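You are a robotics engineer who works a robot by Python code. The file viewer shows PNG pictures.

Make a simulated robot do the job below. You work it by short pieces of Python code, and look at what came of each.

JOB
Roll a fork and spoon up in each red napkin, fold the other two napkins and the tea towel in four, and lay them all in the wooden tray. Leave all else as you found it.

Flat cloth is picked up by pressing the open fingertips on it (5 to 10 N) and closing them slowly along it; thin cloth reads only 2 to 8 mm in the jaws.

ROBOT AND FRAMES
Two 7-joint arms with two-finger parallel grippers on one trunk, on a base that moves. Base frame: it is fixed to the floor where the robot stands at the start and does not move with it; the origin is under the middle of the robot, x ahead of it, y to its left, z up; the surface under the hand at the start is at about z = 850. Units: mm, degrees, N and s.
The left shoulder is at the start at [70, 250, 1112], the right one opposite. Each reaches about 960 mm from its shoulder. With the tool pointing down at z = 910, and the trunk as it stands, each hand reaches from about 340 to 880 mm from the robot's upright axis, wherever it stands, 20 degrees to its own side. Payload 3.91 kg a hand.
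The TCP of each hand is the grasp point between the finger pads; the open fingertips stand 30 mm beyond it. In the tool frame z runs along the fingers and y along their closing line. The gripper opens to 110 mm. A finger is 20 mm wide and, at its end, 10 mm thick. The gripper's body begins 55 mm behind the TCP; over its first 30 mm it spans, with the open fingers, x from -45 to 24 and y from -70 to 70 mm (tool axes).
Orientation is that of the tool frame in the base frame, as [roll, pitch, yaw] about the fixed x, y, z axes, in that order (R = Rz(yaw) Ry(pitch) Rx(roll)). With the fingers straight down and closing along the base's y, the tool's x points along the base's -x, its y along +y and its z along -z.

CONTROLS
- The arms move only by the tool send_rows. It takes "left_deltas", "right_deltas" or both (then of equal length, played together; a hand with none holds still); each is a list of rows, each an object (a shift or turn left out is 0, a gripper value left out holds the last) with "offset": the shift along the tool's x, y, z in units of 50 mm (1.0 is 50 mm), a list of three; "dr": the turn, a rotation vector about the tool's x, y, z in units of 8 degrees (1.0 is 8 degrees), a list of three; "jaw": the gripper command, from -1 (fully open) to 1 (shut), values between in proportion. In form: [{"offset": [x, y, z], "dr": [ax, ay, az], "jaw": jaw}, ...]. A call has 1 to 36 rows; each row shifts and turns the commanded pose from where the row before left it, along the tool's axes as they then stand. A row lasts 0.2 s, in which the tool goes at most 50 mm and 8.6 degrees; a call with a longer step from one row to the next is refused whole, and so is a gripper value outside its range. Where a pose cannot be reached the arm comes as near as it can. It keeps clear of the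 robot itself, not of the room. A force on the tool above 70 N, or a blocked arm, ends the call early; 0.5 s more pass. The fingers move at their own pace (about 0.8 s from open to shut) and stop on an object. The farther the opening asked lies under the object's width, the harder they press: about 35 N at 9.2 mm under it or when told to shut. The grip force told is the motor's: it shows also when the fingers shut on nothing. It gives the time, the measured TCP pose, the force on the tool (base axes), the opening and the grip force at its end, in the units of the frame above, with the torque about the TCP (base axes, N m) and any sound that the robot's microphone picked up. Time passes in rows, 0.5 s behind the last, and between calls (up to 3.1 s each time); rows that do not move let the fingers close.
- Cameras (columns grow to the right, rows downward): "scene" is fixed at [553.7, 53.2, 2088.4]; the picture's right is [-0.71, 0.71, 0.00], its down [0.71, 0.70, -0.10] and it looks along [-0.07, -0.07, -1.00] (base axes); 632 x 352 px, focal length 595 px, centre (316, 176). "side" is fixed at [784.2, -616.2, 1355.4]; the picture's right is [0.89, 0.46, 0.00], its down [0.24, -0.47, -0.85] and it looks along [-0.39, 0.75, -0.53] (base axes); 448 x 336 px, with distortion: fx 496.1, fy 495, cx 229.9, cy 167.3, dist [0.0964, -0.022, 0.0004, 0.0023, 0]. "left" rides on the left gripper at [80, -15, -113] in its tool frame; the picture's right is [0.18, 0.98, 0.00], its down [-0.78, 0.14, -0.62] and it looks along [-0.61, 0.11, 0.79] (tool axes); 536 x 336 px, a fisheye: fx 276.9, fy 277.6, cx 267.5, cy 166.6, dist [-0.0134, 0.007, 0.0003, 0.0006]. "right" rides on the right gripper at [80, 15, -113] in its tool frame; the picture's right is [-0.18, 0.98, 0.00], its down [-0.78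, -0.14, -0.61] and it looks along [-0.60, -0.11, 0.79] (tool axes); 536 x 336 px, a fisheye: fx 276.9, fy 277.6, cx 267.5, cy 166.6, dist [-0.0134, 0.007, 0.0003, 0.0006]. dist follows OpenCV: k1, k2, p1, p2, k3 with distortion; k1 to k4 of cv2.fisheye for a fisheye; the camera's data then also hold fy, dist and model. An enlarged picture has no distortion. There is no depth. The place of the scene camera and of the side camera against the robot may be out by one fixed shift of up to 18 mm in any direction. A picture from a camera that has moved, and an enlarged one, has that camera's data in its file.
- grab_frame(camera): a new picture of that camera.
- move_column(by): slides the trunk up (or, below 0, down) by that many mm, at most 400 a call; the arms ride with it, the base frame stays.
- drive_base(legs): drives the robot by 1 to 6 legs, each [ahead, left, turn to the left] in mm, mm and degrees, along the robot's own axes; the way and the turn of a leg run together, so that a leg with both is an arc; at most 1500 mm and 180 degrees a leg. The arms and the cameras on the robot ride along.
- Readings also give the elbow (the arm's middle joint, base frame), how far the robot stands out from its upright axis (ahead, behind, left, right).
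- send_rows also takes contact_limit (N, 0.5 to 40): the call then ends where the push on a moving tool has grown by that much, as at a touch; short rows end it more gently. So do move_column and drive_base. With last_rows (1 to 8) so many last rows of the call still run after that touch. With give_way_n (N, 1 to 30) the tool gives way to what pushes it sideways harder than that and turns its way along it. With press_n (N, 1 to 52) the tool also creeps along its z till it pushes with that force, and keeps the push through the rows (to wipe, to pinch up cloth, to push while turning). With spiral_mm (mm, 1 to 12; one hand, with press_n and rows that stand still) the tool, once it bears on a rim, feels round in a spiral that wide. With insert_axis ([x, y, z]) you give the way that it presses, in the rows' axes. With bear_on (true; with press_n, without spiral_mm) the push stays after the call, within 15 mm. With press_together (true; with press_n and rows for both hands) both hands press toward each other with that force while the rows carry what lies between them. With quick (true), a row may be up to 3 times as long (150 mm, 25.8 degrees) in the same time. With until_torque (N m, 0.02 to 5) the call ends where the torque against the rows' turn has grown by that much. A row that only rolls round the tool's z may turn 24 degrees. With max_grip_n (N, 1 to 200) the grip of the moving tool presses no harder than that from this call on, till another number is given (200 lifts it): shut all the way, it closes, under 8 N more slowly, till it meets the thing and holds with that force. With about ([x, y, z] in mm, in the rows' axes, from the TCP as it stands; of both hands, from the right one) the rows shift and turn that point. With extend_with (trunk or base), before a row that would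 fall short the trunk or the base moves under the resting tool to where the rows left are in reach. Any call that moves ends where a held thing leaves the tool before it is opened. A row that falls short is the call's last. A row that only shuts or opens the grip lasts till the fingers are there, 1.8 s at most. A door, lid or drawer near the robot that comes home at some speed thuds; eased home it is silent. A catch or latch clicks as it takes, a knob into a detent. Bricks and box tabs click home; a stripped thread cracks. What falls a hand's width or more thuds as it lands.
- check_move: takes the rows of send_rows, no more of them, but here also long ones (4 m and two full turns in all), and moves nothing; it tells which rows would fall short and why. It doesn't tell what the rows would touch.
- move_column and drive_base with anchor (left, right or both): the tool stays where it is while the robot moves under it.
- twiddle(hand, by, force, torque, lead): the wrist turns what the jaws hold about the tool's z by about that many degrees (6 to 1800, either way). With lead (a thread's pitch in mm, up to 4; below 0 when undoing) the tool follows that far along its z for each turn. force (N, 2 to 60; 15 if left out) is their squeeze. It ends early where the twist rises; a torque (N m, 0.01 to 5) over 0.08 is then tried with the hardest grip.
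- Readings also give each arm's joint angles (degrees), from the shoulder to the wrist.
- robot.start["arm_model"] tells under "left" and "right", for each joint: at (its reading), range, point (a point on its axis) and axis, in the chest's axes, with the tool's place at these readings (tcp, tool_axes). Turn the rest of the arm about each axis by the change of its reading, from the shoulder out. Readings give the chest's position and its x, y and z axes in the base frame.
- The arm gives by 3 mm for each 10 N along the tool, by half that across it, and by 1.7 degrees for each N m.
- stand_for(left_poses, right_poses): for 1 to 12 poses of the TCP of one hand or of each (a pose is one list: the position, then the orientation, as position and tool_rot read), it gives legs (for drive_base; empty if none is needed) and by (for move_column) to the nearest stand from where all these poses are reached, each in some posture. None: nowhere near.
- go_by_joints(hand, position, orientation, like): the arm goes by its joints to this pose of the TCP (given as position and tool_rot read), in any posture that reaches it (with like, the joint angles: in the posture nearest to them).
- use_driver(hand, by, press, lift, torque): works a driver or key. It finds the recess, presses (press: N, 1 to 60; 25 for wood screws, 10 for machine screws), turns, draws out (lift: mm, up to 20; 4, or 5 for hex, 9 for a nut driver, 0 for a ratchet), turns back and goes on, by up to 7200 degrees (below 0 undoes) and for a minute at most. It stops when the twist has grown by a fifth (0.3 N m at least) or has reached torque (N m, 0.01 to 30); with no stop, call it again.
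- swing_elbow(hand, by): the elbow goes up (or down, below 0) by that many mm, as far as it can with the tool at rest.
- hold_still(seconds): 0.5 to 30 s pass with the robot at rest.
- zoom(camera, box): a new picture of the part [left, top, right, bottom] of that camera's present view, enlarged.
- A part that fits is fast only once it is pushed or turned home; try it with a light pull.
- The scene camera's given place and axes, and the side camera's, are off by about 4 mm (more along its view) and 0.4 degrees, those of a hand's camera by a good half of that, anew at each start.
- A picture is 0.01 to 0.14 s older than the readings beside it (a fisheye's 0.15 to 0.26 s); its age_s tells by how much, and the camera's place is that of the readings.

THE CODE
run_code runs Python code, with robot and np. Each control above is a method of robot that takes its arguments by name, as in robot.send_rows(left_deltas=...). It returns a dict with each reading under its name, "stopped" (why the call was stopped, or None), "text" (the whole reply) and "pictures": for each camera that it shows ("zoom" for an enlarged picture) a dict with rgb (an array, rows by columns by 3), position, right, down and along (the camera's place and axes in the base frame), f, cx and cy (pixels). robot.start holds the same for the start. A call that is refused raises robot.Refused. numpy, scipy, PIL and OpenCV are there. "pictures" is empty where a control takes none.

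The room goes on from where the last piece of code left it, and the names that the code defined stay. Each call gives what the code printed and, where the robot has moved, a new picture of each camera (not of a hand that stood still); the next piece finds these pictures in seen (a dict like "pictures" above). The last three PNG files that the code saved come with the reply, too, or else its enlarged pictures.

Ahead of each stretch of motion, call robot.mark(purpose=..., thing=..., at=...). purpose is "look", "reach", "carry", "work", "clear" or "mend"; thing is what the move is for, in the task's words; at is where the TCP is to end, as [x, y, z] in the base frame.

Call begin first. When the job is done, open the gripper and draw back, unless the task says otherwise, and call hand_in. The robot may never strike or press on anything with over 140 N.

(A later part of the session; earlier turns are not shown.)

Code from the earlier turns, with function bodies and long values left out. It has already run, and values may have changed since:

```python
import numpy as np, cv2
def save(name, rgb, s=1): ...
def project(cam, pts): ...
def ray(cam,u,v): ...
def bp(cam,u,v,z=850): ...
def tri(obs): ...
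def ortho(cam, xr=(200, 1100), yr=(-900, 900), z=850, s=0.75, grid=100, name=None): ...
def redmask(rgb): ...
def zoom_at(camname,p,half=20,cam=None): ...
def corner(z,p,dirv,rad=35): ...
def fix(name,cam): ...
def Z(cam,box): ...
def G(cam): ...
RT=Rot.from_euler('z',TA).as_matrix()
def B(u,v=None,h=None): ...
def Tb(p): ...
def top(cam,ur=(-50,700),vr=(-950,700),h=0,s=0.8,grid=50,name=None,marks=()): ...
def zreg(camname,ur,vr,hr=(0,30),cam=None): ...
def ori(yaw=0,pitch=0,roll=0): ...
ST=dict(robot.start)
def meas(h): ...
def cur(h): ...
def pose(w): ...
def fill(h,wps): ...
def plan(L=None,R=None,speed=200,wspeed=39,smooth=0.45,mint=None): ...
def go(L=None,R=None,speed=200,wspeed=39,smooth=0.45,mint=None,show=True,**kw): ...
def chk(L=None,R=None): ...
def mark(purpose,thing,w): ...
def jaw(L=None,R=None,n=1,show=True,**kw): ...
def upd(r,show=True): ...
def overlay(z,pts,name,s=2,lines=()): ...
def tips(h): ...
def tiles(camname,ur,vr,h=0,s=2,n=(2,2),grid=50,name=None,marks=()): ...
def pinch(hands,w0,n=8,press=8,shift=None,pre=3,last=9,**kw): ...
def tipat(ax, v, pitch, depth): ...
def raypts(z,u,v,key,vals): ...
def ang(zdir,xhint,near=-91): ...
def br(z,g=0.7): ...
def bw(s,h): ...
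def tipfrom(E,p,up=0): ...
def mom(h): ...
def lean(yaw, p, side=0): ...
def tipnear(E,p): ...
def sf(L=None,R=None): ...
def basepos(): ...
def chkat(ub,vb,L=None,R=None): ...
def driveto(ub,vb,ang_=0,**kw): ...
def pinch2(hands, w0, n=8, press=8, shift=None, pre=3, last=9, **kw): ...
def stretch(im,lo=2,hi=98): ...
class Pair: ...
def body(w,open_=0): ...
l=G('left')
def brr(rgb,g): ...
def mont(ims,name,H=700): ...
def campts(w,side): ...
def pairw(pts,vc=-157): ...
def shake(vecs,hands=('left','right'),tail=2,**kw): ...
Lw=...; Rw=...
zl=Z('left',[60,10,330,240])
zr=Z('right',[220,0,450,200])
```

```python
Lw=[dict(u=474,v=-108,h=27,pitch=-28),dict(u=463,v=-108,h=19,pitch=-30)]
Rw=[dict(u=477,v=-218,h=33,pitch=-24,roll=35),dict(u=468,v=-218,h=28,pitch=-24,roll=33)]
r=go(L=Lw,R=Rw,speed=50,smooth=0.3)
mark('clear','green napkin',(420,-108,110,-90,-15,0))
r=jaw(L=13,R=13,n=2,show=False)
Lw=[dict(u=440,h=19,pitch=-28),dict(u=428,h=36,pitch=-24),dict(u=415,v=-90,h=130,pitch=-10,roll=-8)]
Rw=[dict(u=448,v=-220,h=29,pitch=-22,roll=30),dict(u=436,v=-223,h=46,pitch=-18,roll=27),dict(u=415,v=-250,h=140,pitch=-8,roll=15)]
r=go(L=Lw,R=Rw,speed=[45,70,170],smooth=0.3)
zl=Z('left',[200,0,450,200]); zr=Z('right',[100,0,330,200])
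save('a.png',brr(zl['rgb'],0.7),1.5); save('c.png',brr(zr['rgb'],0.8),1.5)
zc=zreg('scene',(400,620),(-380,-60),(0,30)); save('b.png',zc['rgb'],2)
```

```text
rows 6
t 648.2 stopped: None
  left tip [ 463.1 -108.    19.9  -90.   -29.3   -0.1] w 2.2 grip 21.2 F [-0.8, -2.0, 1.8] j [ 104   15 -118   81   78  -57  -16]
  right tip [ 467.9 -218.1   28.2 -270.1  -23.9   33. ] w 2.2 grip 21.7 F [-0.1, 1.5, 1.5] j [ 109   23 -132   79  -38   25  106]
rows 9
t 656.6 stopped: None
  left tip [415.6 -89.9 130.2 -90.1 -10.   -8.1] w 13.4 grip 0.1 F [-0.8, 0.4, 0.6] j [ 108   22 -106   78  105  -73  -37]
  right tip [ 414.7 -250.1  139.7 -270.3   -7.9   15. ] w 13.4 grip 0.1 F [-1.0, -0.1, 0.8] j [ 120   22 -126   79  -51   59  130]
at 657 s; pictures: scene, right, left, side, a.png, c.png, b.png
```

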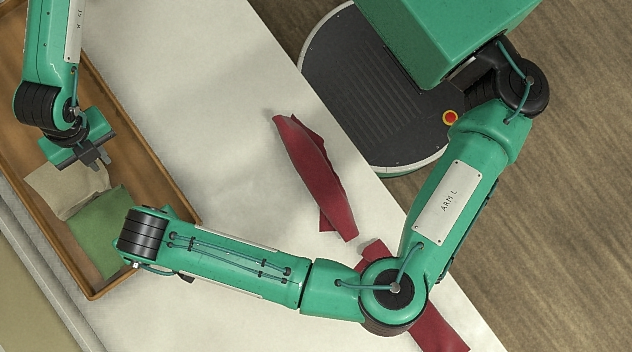

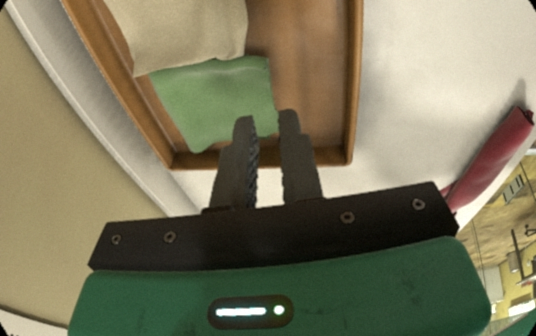

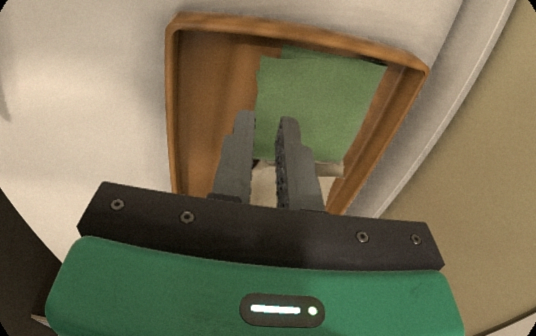

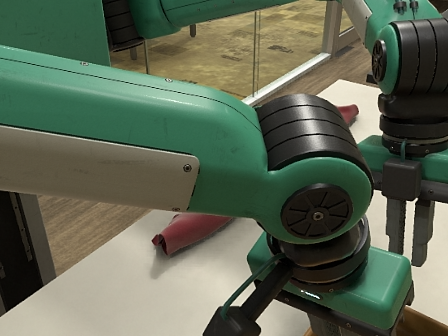

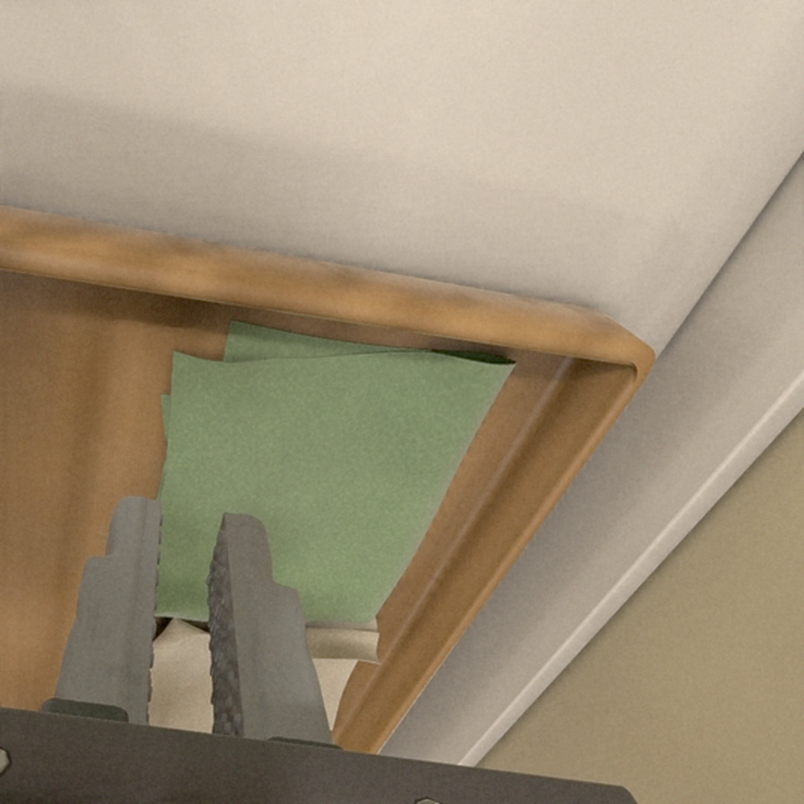

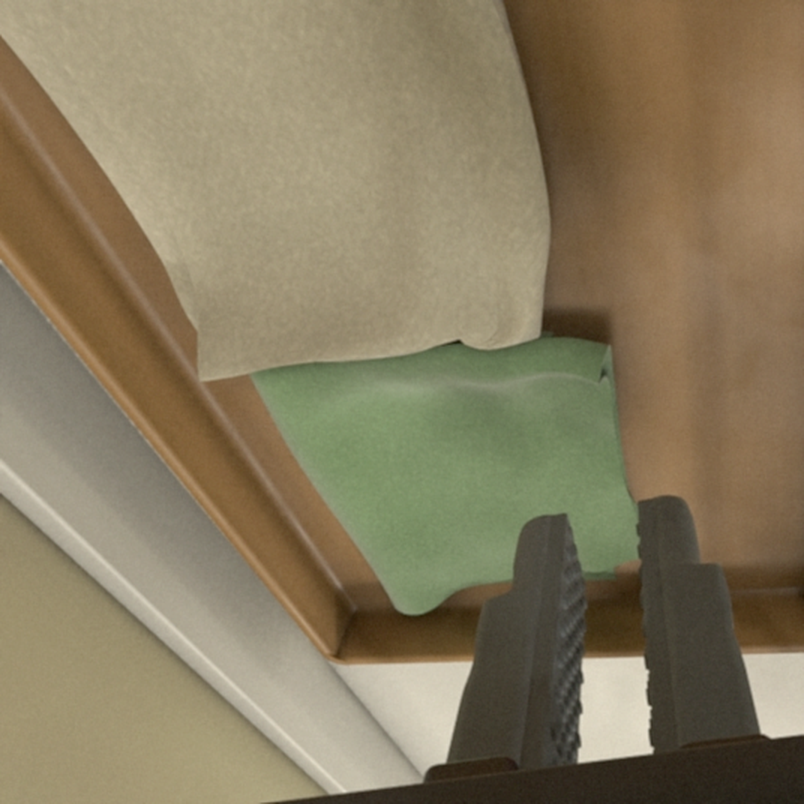

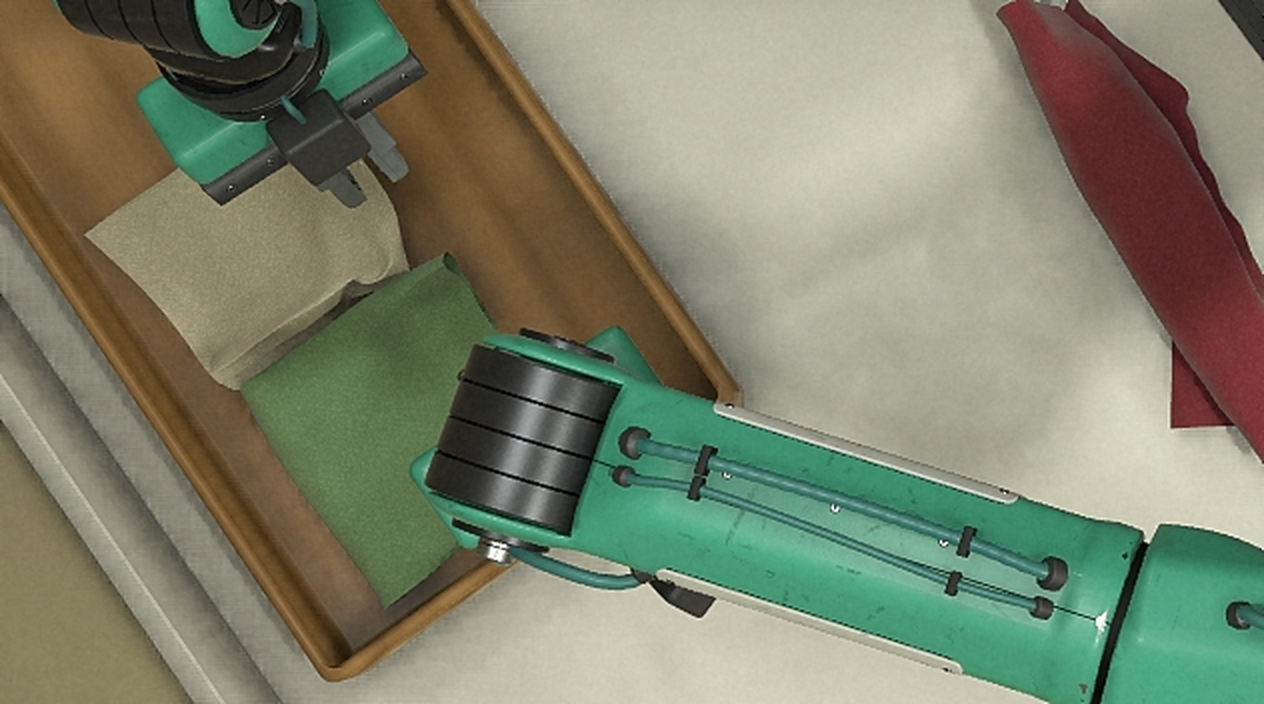

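```python
for nm,(x,y) in dict(F1=(230,322),top=(174,352),N1=(161,395),noseL=(515,363),noseR=(378,620),nearR=(157,616)).items():
    print(nm,raypts(zl,x/1.5,y/1.5,'h',[10]).round(0).tolist())
for (x,y) in [(128,97),(190,200),(255,305),(320,312)]:
    print((x,y),raypts(l,x/2,y/2,'h',[-850]).round(0).tolist())
print(ST['stands out'],ST['trunk travel left (down, up)'])
save('a.png',brr(l['rgb'][0:220,0:260],0.55),4)
```

```text
F1 [[448.0, -84.0, 10.0]]
top [[429.0, -98.0, 10.0]]
N1 [[427.0, -115.0, 10.0]]
noseL [[572.0, -86.0, 10.0]]
noseR [[573.0, -240.0, 10.0]]
nearR [[443.0, -240.0, 10.0]]
(128, 97) [[-1132.0, -924.0, -850.0]]
(190, 200) [[-1130.0, -1607.0, -850.0]]
(255, 305) [[-1180.0, -2785.0, -850.0]]
(320, 312) [[-721.0, -2761.0, -850.0]]
[760.0, 290.0, 460.0, 480.0] [-545.0, 395.0]
at 657 s; pictures: a.png
```

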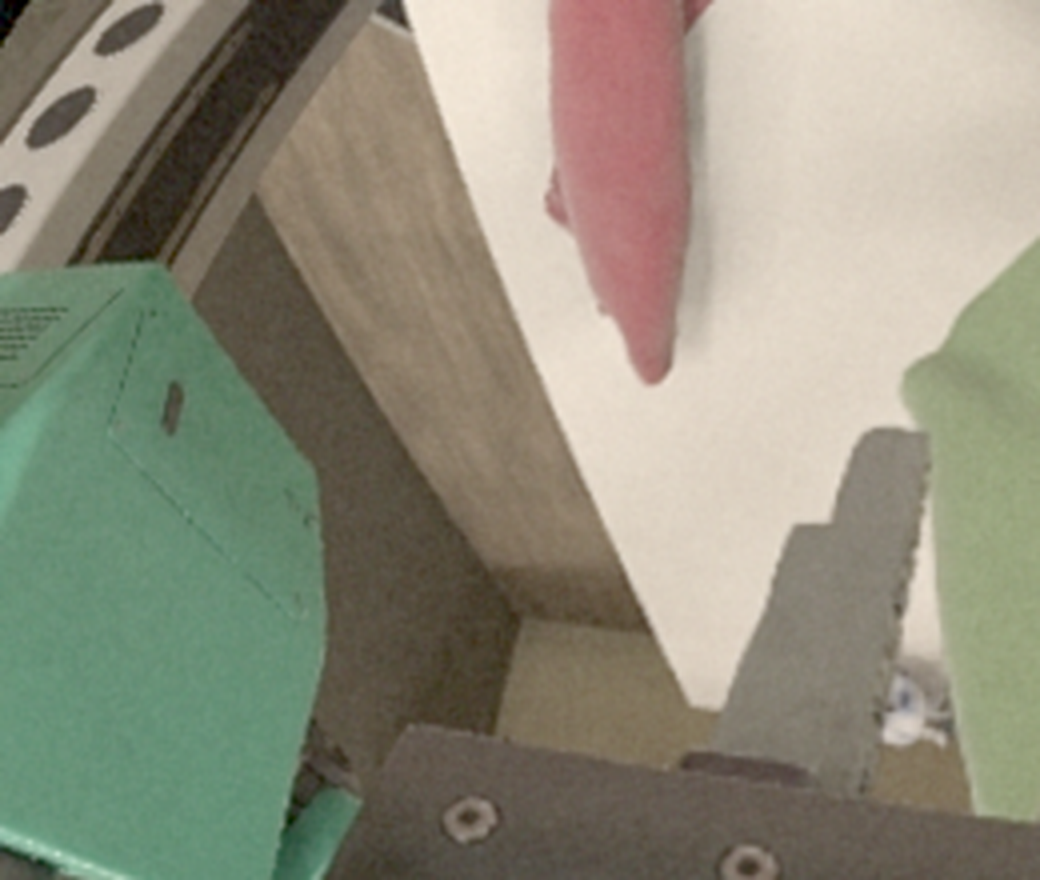

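```python
mark('reach','tea towel',(220,-700,140,-270,0,0))
r=driveto(-410,-600,0)
zl=G('left'); zr=G('right')
save('a.png',zl['rgb'],2); save('b.png',zr['rgb'],2)
```

```text
t 659.2 stopped: None
  left tip [ 298.  -545.3  130.5  -90.5   -9.9   -8. ] w 13.4 grip 0.1 F [-1.0, 0.3, 0.8] j [ 108   22 -106   78  105  -73  -37]
  right tip [ 296.3 -705.5  139.7 -270.8   -8.    15.1] w 13.4 grip 0.1 F [-1.1, -0.7, 1.1] j [ 120   22 -126   78  -51   59  130]
base [-413.6 -600.5   -0.6]
at 659 s; pictures: scene, right, left, side, a.png, b.png
```

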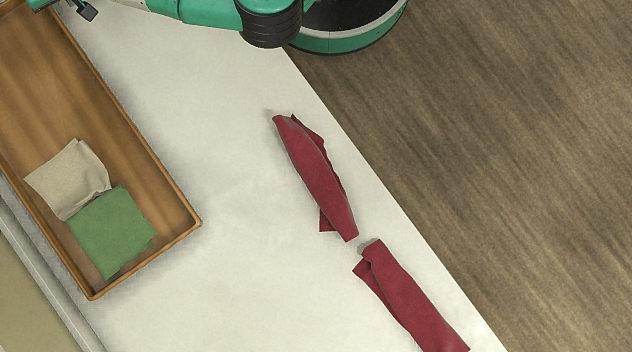

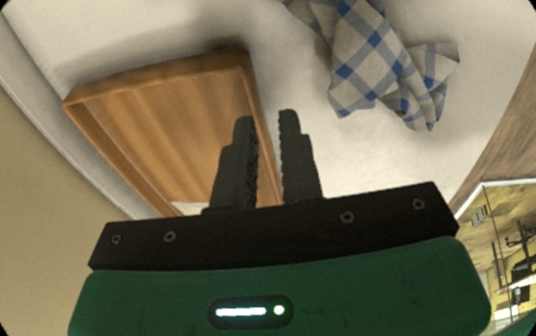

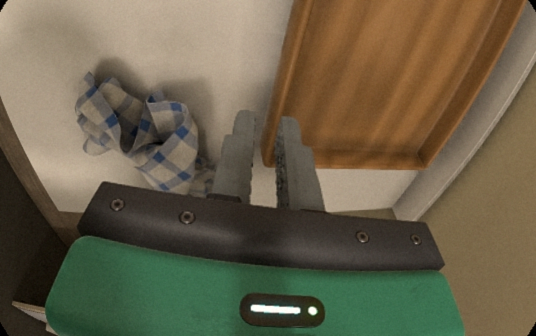

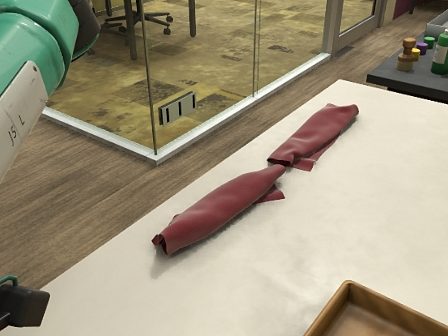

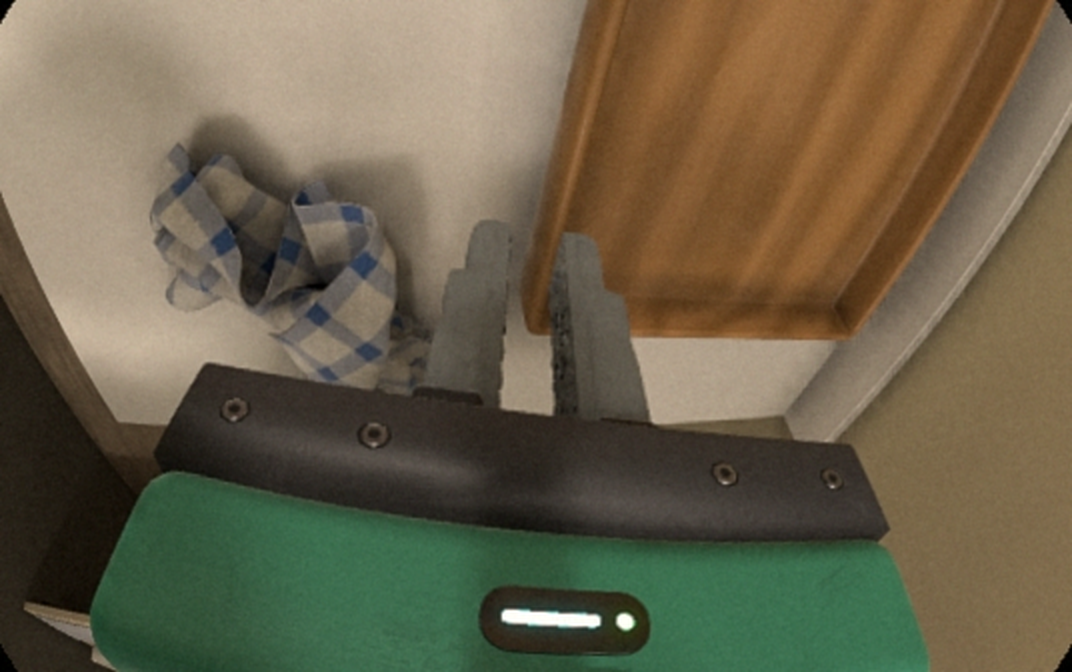

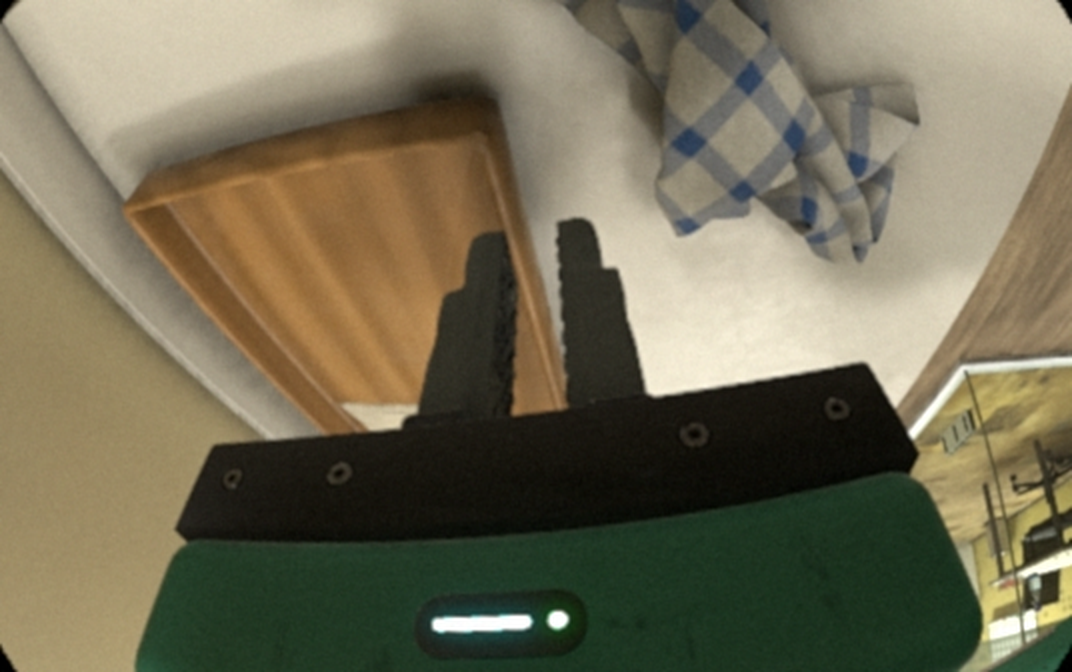

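```python
zl=Z('left',[65,60,225,200]); zr=Z('right',[310,0,470,140]); zc=zreg('scene',(400,620),(-380,-60),(0,30))
save('a.png',brr(zl['rgb'],0.7),2); save('b.png',brr(zr['rgb'],0.7),2); save('c.png',zc['rgb'],2)
```

```text
at 659 s; pictures: a.png, b.png, c.png
```

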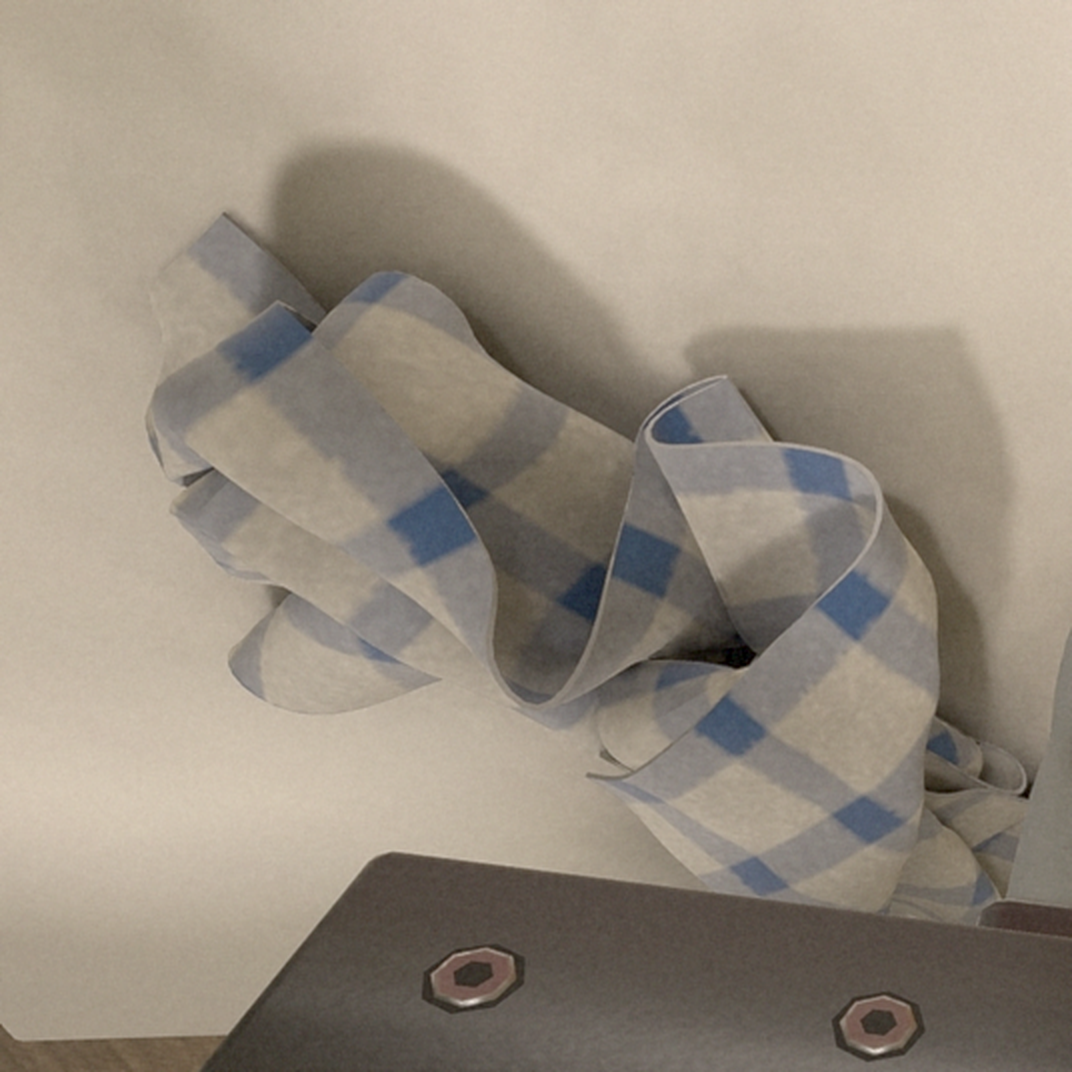

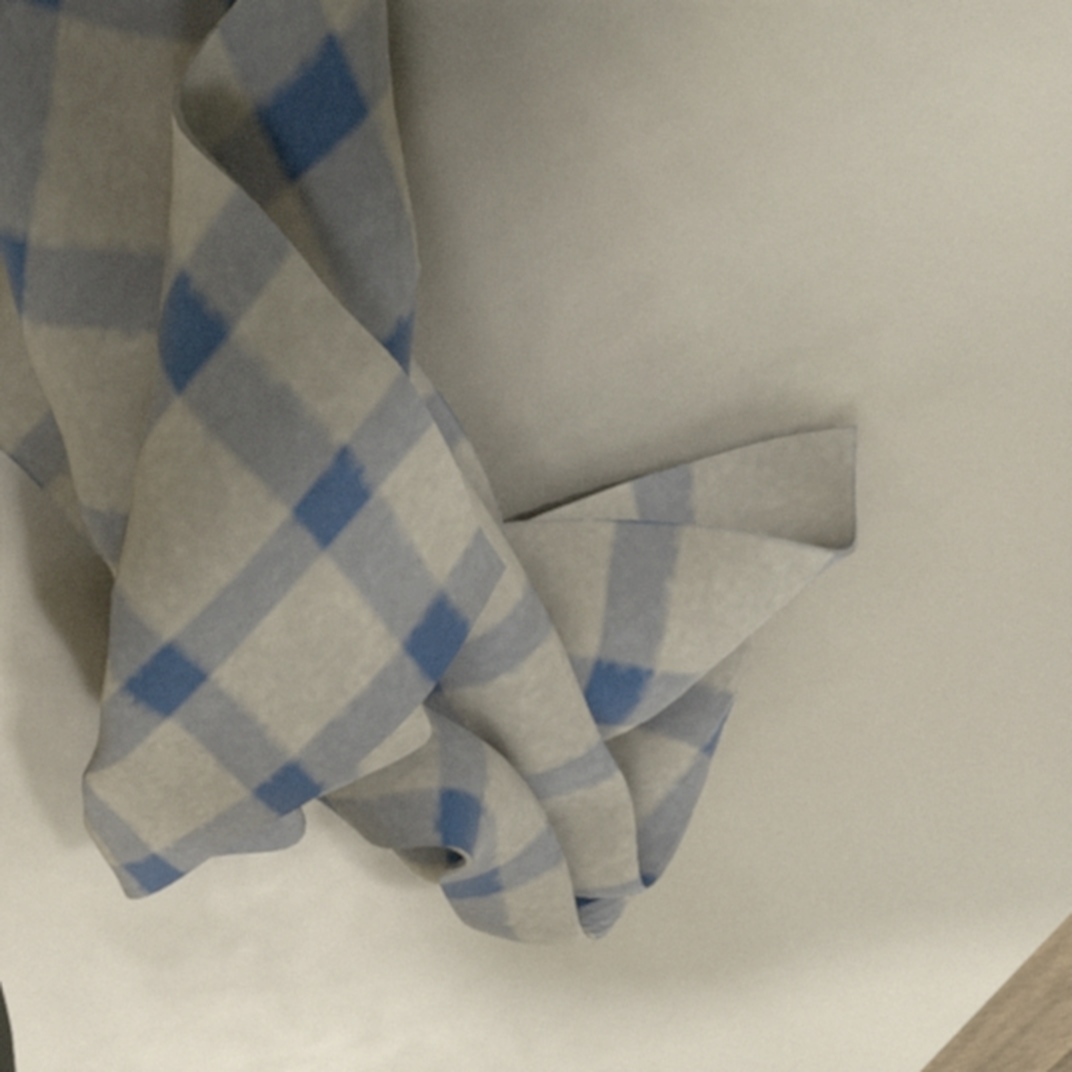

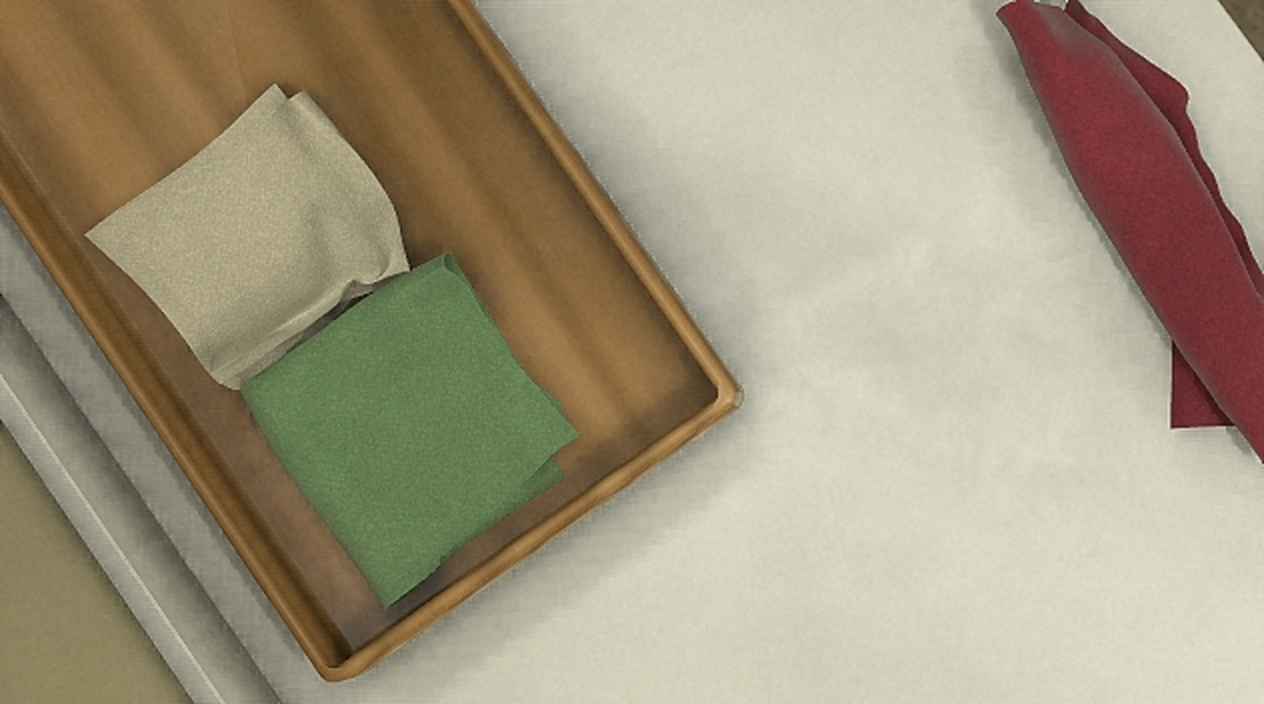

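```python
def T2(a,b,za=None,zb=None,sa=2,sb=2,nm=''):
    q,e=tri([(za,a[0]/sa,a[1]/sa),(zb,b[0]/sb,b[1]/sb)]); print(nm,a,b,Tb(q).round(1),np.round(e[0],1)); return Tb(q)
for nm,a,b in [('corner',(588,774),(505,568)),('corner2',(588,774),(482,527)),('sq1',(735,725),(290,790)),('sq1b',(735,725),(440,635)),('sq2',(858,603),(150,875)),('sq2b',(858,603),(290,790)),('sq3',(770,875),(335,495)),('sq4',(868,820),(165,680)),('sq4b',(868,820),(335,495))]:
    T2(a,b,zl,zr,nm=nm)
zl2=Z('left',[130,145,200,200]); zr2=Z('right',[335,35,405,110])
mont([brr(zl2['rgb'],0.7),brr(zr2['rgb'],0.7)],'a.png',800)
```

```text
corner (588, 774) (505, 568) [ 177.  -683.8   35.1] 0.2
corner2 (588, 774) (482, 527) [ 178.  -688.7   29.5] 3.1
sq1 (735, 725) (290, 790) [ 213.8 -650.1   52.5] 0.3
sq1b (735, 725) (440, 635) [ 197.8 -672.2   34.6] 11.7
sq2 (858, 603) (150, 875) [ 239.7 -622.3   45.5] 0.4
sq2b (858, 603) (290, 790) [ 223.6 -635.3   33.9] 14.4
sq3 (770, 875) (335, 495) [ 213.5 -708.    45.5] 0.8
sq4 (868, 820) (165, 680) [ 239.4 -679.6   52.5] 0.7
sq4b (868, 820) (335, 495) [ 223.6 -703.    35.6] 13.1
[(800, 1.4925), (800, 1.4925)]
at 659 s; pictures: a.png
```

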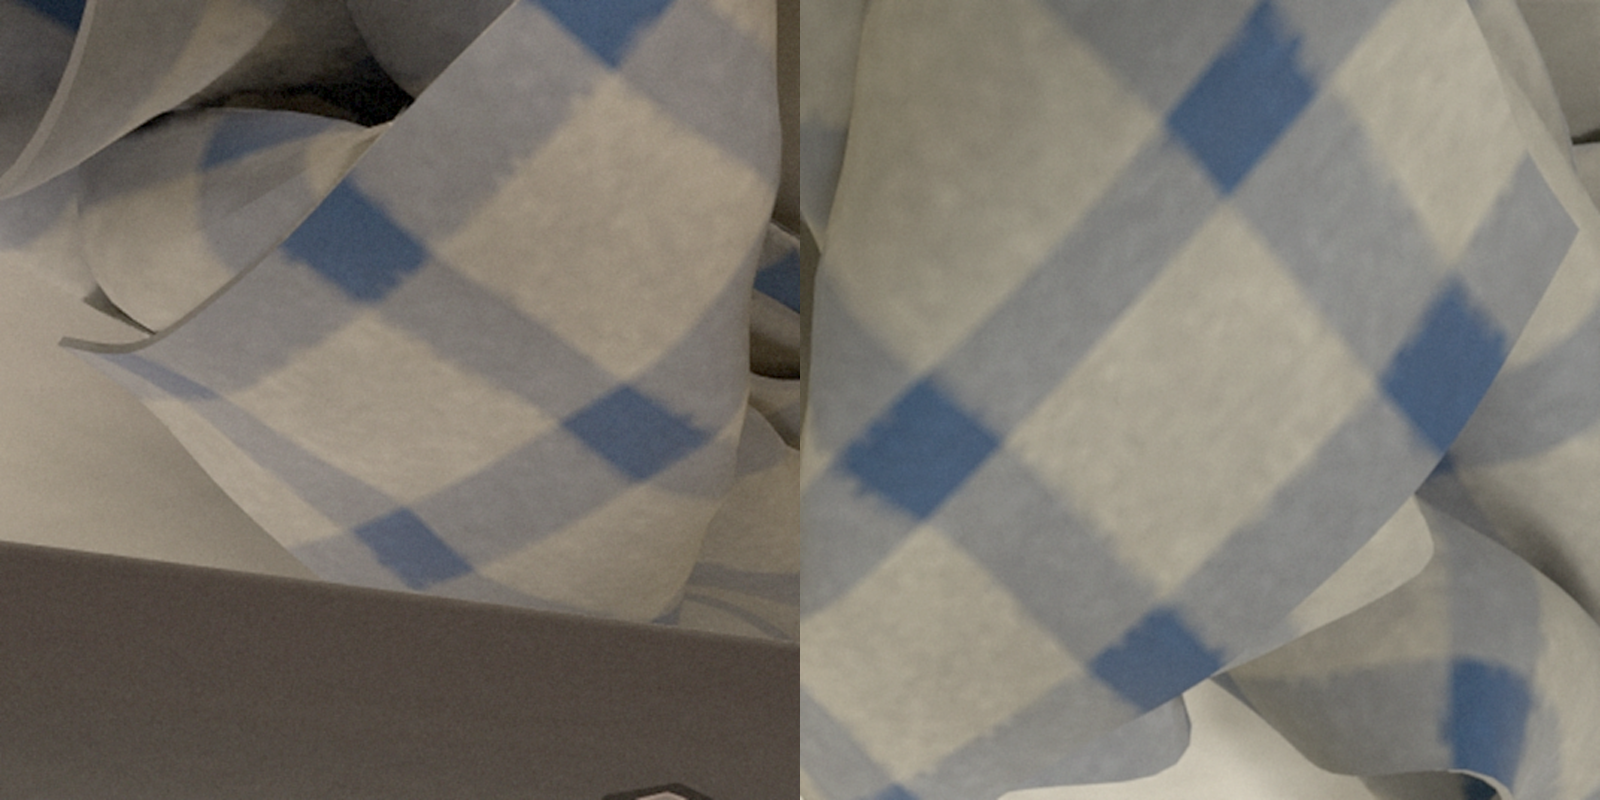

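```python
s8=800/536
T2((78,215),(632,548),zl2,zr2,s8,s8,'loop end')
T2((375,125),(385,700),zl2,zr2,s8,s8,'loop root?')
T2((345,232),(360,660),zl2,zr2,s8,s8,'sq1')
T2((175,375),(650,365),zl2,zr2,s8,s8,'sq0')
T2((318,210),(385,690),zl2,zr2,s8,s8,'e1 at sq1')
T2((315,565),(668,2),zl2,zr2,s8,s8,'e2')
T2((85,300),(730,45),zl2,zr2,s8,s8,'tube?')
for a,b in [((375,650),(570,780)),((232,660),(855,548)),((232,660),(855,428)),((225,215),(600,935)),((280,305),(600,935)),((430,520),(460,820)),((725,378),(300,830))]: T2(a,b,zl,zr)
zr3=Z('right',[260,0,470,140]); top(zr3,(80,330),(-850,-570),35,3,20,'a.png',marks=[(177,-684),(203,-684)]); top(zl,(80,330),(-850,-570),35,3,20,'b.png',marks=[(177,-684),(203,-684)]);
```

```text
loop end (78, 215) (632, 548) [ 185.5 -655.1   44.4] 0.3
loop root? (375, 125) (385, 700) [ 212.2 -640.2   47. ] 3.4
sq1 (345, 232) (360, 660) [ 212.8 -649.5   51.8] 0.6
sq0 (175, 375) (650, 365) [ 190.1 -678.1   45.8] 0.7
e1 at sq1 (318, 210) (385, 690) [ 210.3 -645.8   52.6] 0.1
e2 (315, 565) (668, 2) [ 198.  -713.1   44.8] 2.4
tube? (85, 300) (730, 45) [ 177.  -693.7   18.6] 2.9
 (375, 650) (570, 780) [ 152.3 -638.1   44.4] 2.7
 (232, 660) (855, 548) [ 106.4 -668.    17.2] 0.0
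 (232, 660) (855, 428) [ 101.1 -681.4    0.2] 4.8
 (225, 215) (600, 935) [ 130.8 -568.7   20.2] 9.5
 (280, 305) (600, 935) [ 137.6 -579.4   29.7] 10.3
 (430, 520) (460, 820) [ 164.8 -616.9   30.8] 3.7
 (725, 378) (300, 830) [ 205.4 -598.9    6.9] 7.2
at 659 s; pictures: a.png, b.png
```

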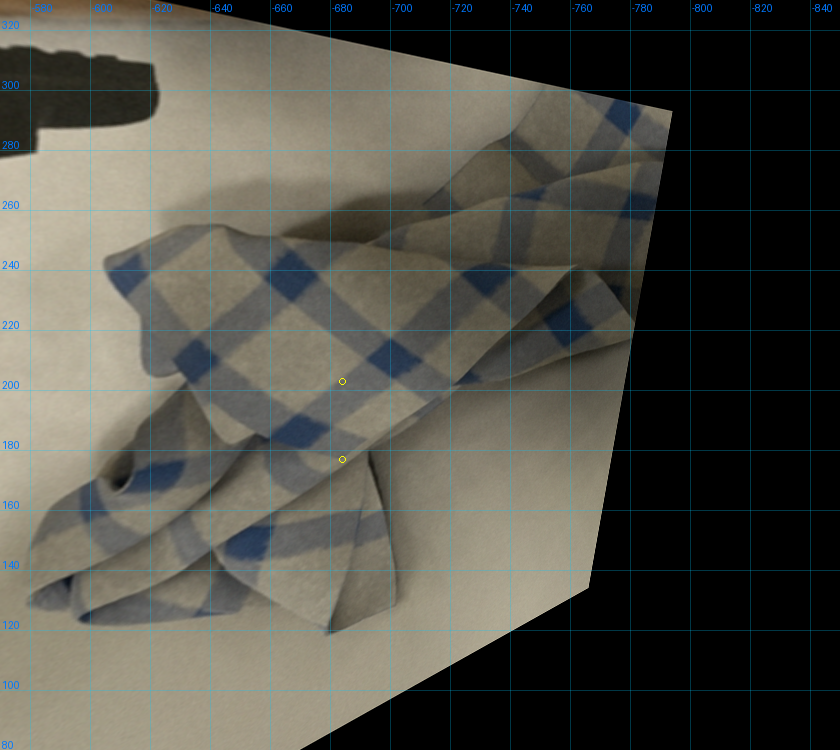

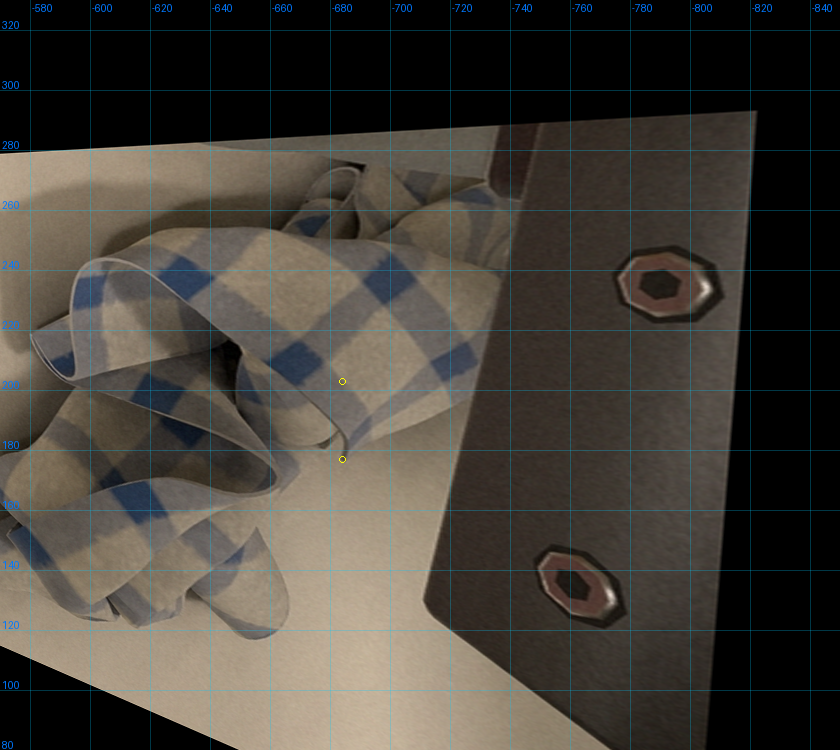

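```python
hd=np.radians(30); zd=np.array([np.cos(hd)*.707,np.sin(hd)*.707,-.707]); o=ang(zd,(np.sin(hd),-np.cos(hd),0),near=-240); print(o)
Pf=np.array([206,-688.5,38.]); Pp=Pf-38*zd; Pq=Pf-75*zd+np.array([0,0,15])
def W(P,o={},**k): return dict(u=P[0],v=P[1],h=P[2],**o,**k)
Rw=[W(Pq,o,w=32),W(Pp,o,w=32)]
r=chk(R=Rw+[W(Pf,o)])
if 'every row' in r['text']:
    mark('reach','tea towel (corner)',(*Pf,o['yaw'],o['pitch'],o['roll']))
    r=go(R=Rw,speed=[160,90])
    zr=Z('right',[200,30,340,170]); zl=Z('left',[90,110,210,210])
    mont([brr(zl['rgb'],0.7),brr(zr['rgb'],0.7)],'a.png',800)
```

```text
{'yaw': np.float64(-247.79234570140352), 'pitch': np.float64(-40.89339464913092), 'roll': np.float64(20.704811054635442)}
every row is in reach
rows 11
t 661.8 stopped: None
  left tip [ 298.2 -542.8  130.2  -90.5   -9.9   -8.1] w 13.4 grip 0.1 F [-0.5, 0.6, 0.5] j [ 108   22 -106   78  105  -73  -37]
  right tip [ 183.1 -700.    64.5 -247.6  -40.8   20.7] w 32.4 grip 0.0 F [0.1, -0.2, 1.1] j [ 103   45 -111  124 -132   49  158]
[(800, 1.4925), (800, 1.4925)]
at 662 s; pictures: scene, right, side, a.png
```

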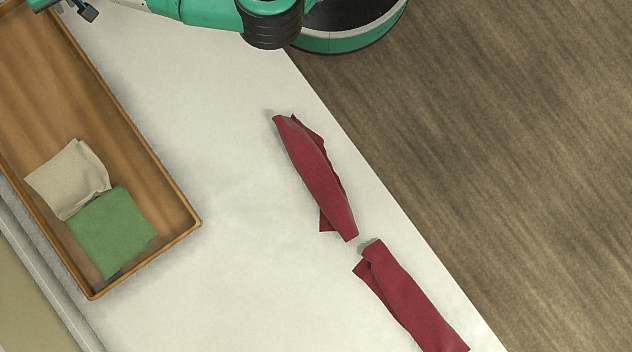

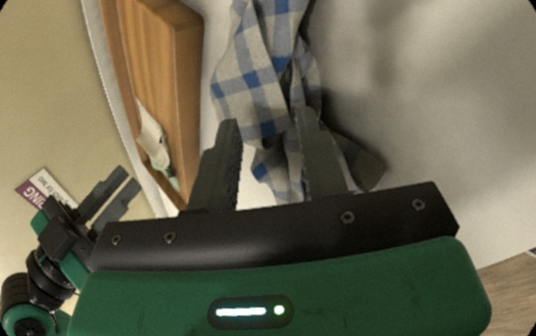

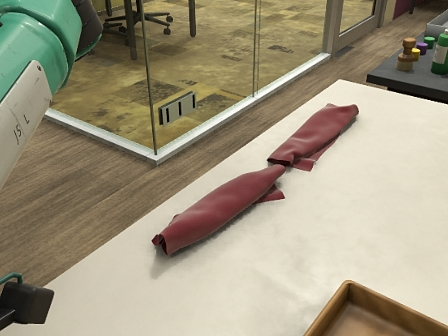

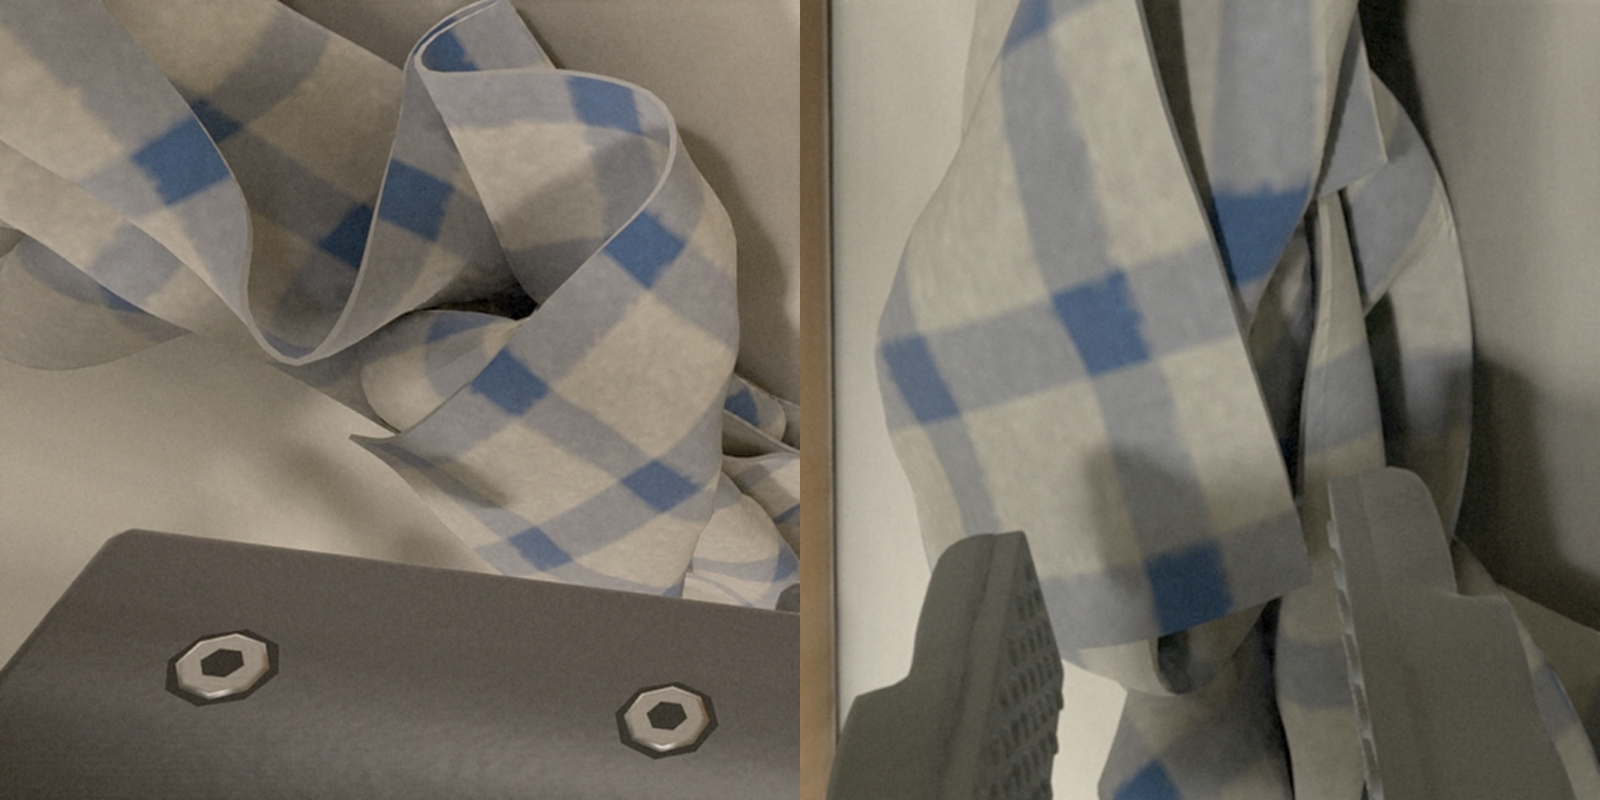

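```python
C=T2((350,435),(510,582),zl,zr,s8,s8,'corner')
T2((535,548),(300,320),zl,zr,s8,s8,'sq3')
T2((510,385),(205,620),zl,zr,s8,s8,'sq1?')
p,R=meas('right'); Rt=RT.T@R; print('corner in tool (from tip)',(Rt.T@(C-cur('right')[:3])).round(1), Rt.round(2))
for nm,P in dict(e2a=(188,-699,41),e2b=(198,-713,45),sq0=(190,-678,46),loop=(185,-655,44)).items(): print(nm,(Rt.T@(np.array(P)-cur('right')[:3])).round(1))
ln=[]
for x in(-10,10):
    for y in(-16,16):
        a=cur('right')[:3]+Rt@np.array([x,y,0]); ln.append((a,a+Rt@np.array([0,0,38])))
overlay(zr,[C,(188,-699,41),(198,-713,45)],'a.png',1.5,ln)
```

```text
corner (350, 435) (510, 582) [ 179.3 -678.5   36.6] 1.2
sq3 (535, 548) (300, 320) [ 214.1 -702.8   47.7] 2.0
sq1? (510, 385) (205, 620) [ 216.1 -644.8   55.5] 1.4
corner in tool (from tip) [-20.5  14.5  25. ] [[ 0.5 -0.6  0.6]
 [-0.9 -0.4  0.3]
 [ 0.  -0.7 -0.7]]
e2a [ 1.6 13.3 20. ]
e2b [18.7  9.3 18.3]
sq0 [-15.6   1.1  25.1]
loop [-38.   -2.7  31.6]
at 662 s; pictures: a.png
```

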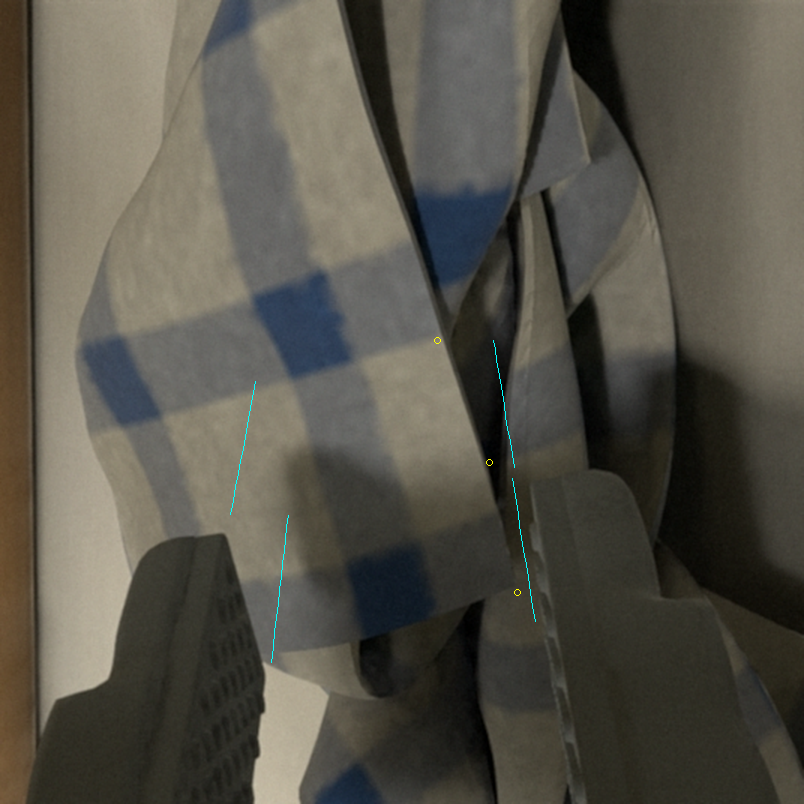

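```python
c0=cur('right')[:3]
P1=c0+Rt@np.array([-6,3.5,10]); P2=c0+Rt@np.array([-6,3,39])
r=go(R=[W(P1),W(P2)],speed=70,smooth=0.2,show=False)
r=jaw(R=0,n=3,max_grip_n=28)
mark('carry','tea towel (lift by its corner)',(200,-660,160,-247,-30,15))
r=go(R=[dict(u=195,v=-682,h=75),dict(u=195,v=-675,h=140,pitch=-30,roll=15)],L=[dict(u=280,v=-520,h=150),dict(u=230,v=-470,h=200,pitch=0,roll=-25,w=30)],speed=130)
zr=Z('right',[170,0,370,170]); zl=G('left')
save('a.png',brr(zr['rgb'],0.7),1.5); save('b.png',brr(zl['rgb'],0.8),2)
```

```text
t 665.3 stopped: None
  left tip [ 298.3 -542.6  130.1  -90.5   -9.9   -8.1] w 13.4 grip 0.0 F [-0.4, 0.5, 0.6] j [ 108   22 -106   78  105  -73  -37]
  right tip [ 202.6 -682.3   34.5 -247.4  -40.8   20.6] w 9.8 grip 26.7 F [0.0, 0.1, 1.4] j [  93   42 -104  119 -136   52  155]
rows 8
t 668.1 stopped: None
  left tip [ 230.  -471.   199.7  -90.3   -0.   -25. ] w 29.6 grip 0.1 F [-1.0, 0.6, 0.6] j [108  39 -96  88 120 -77 -42]
  right tip [ 195.4 -675.2  140.7 -247.9  -30.2   15.2] w 9.8 grip 25.6 F [-0.2, 0.0, 0.6] j [ 106   38  -99  115 -104   64  145]
at 668 s; pictures: scene, right, left, side, a.png, b.png
```

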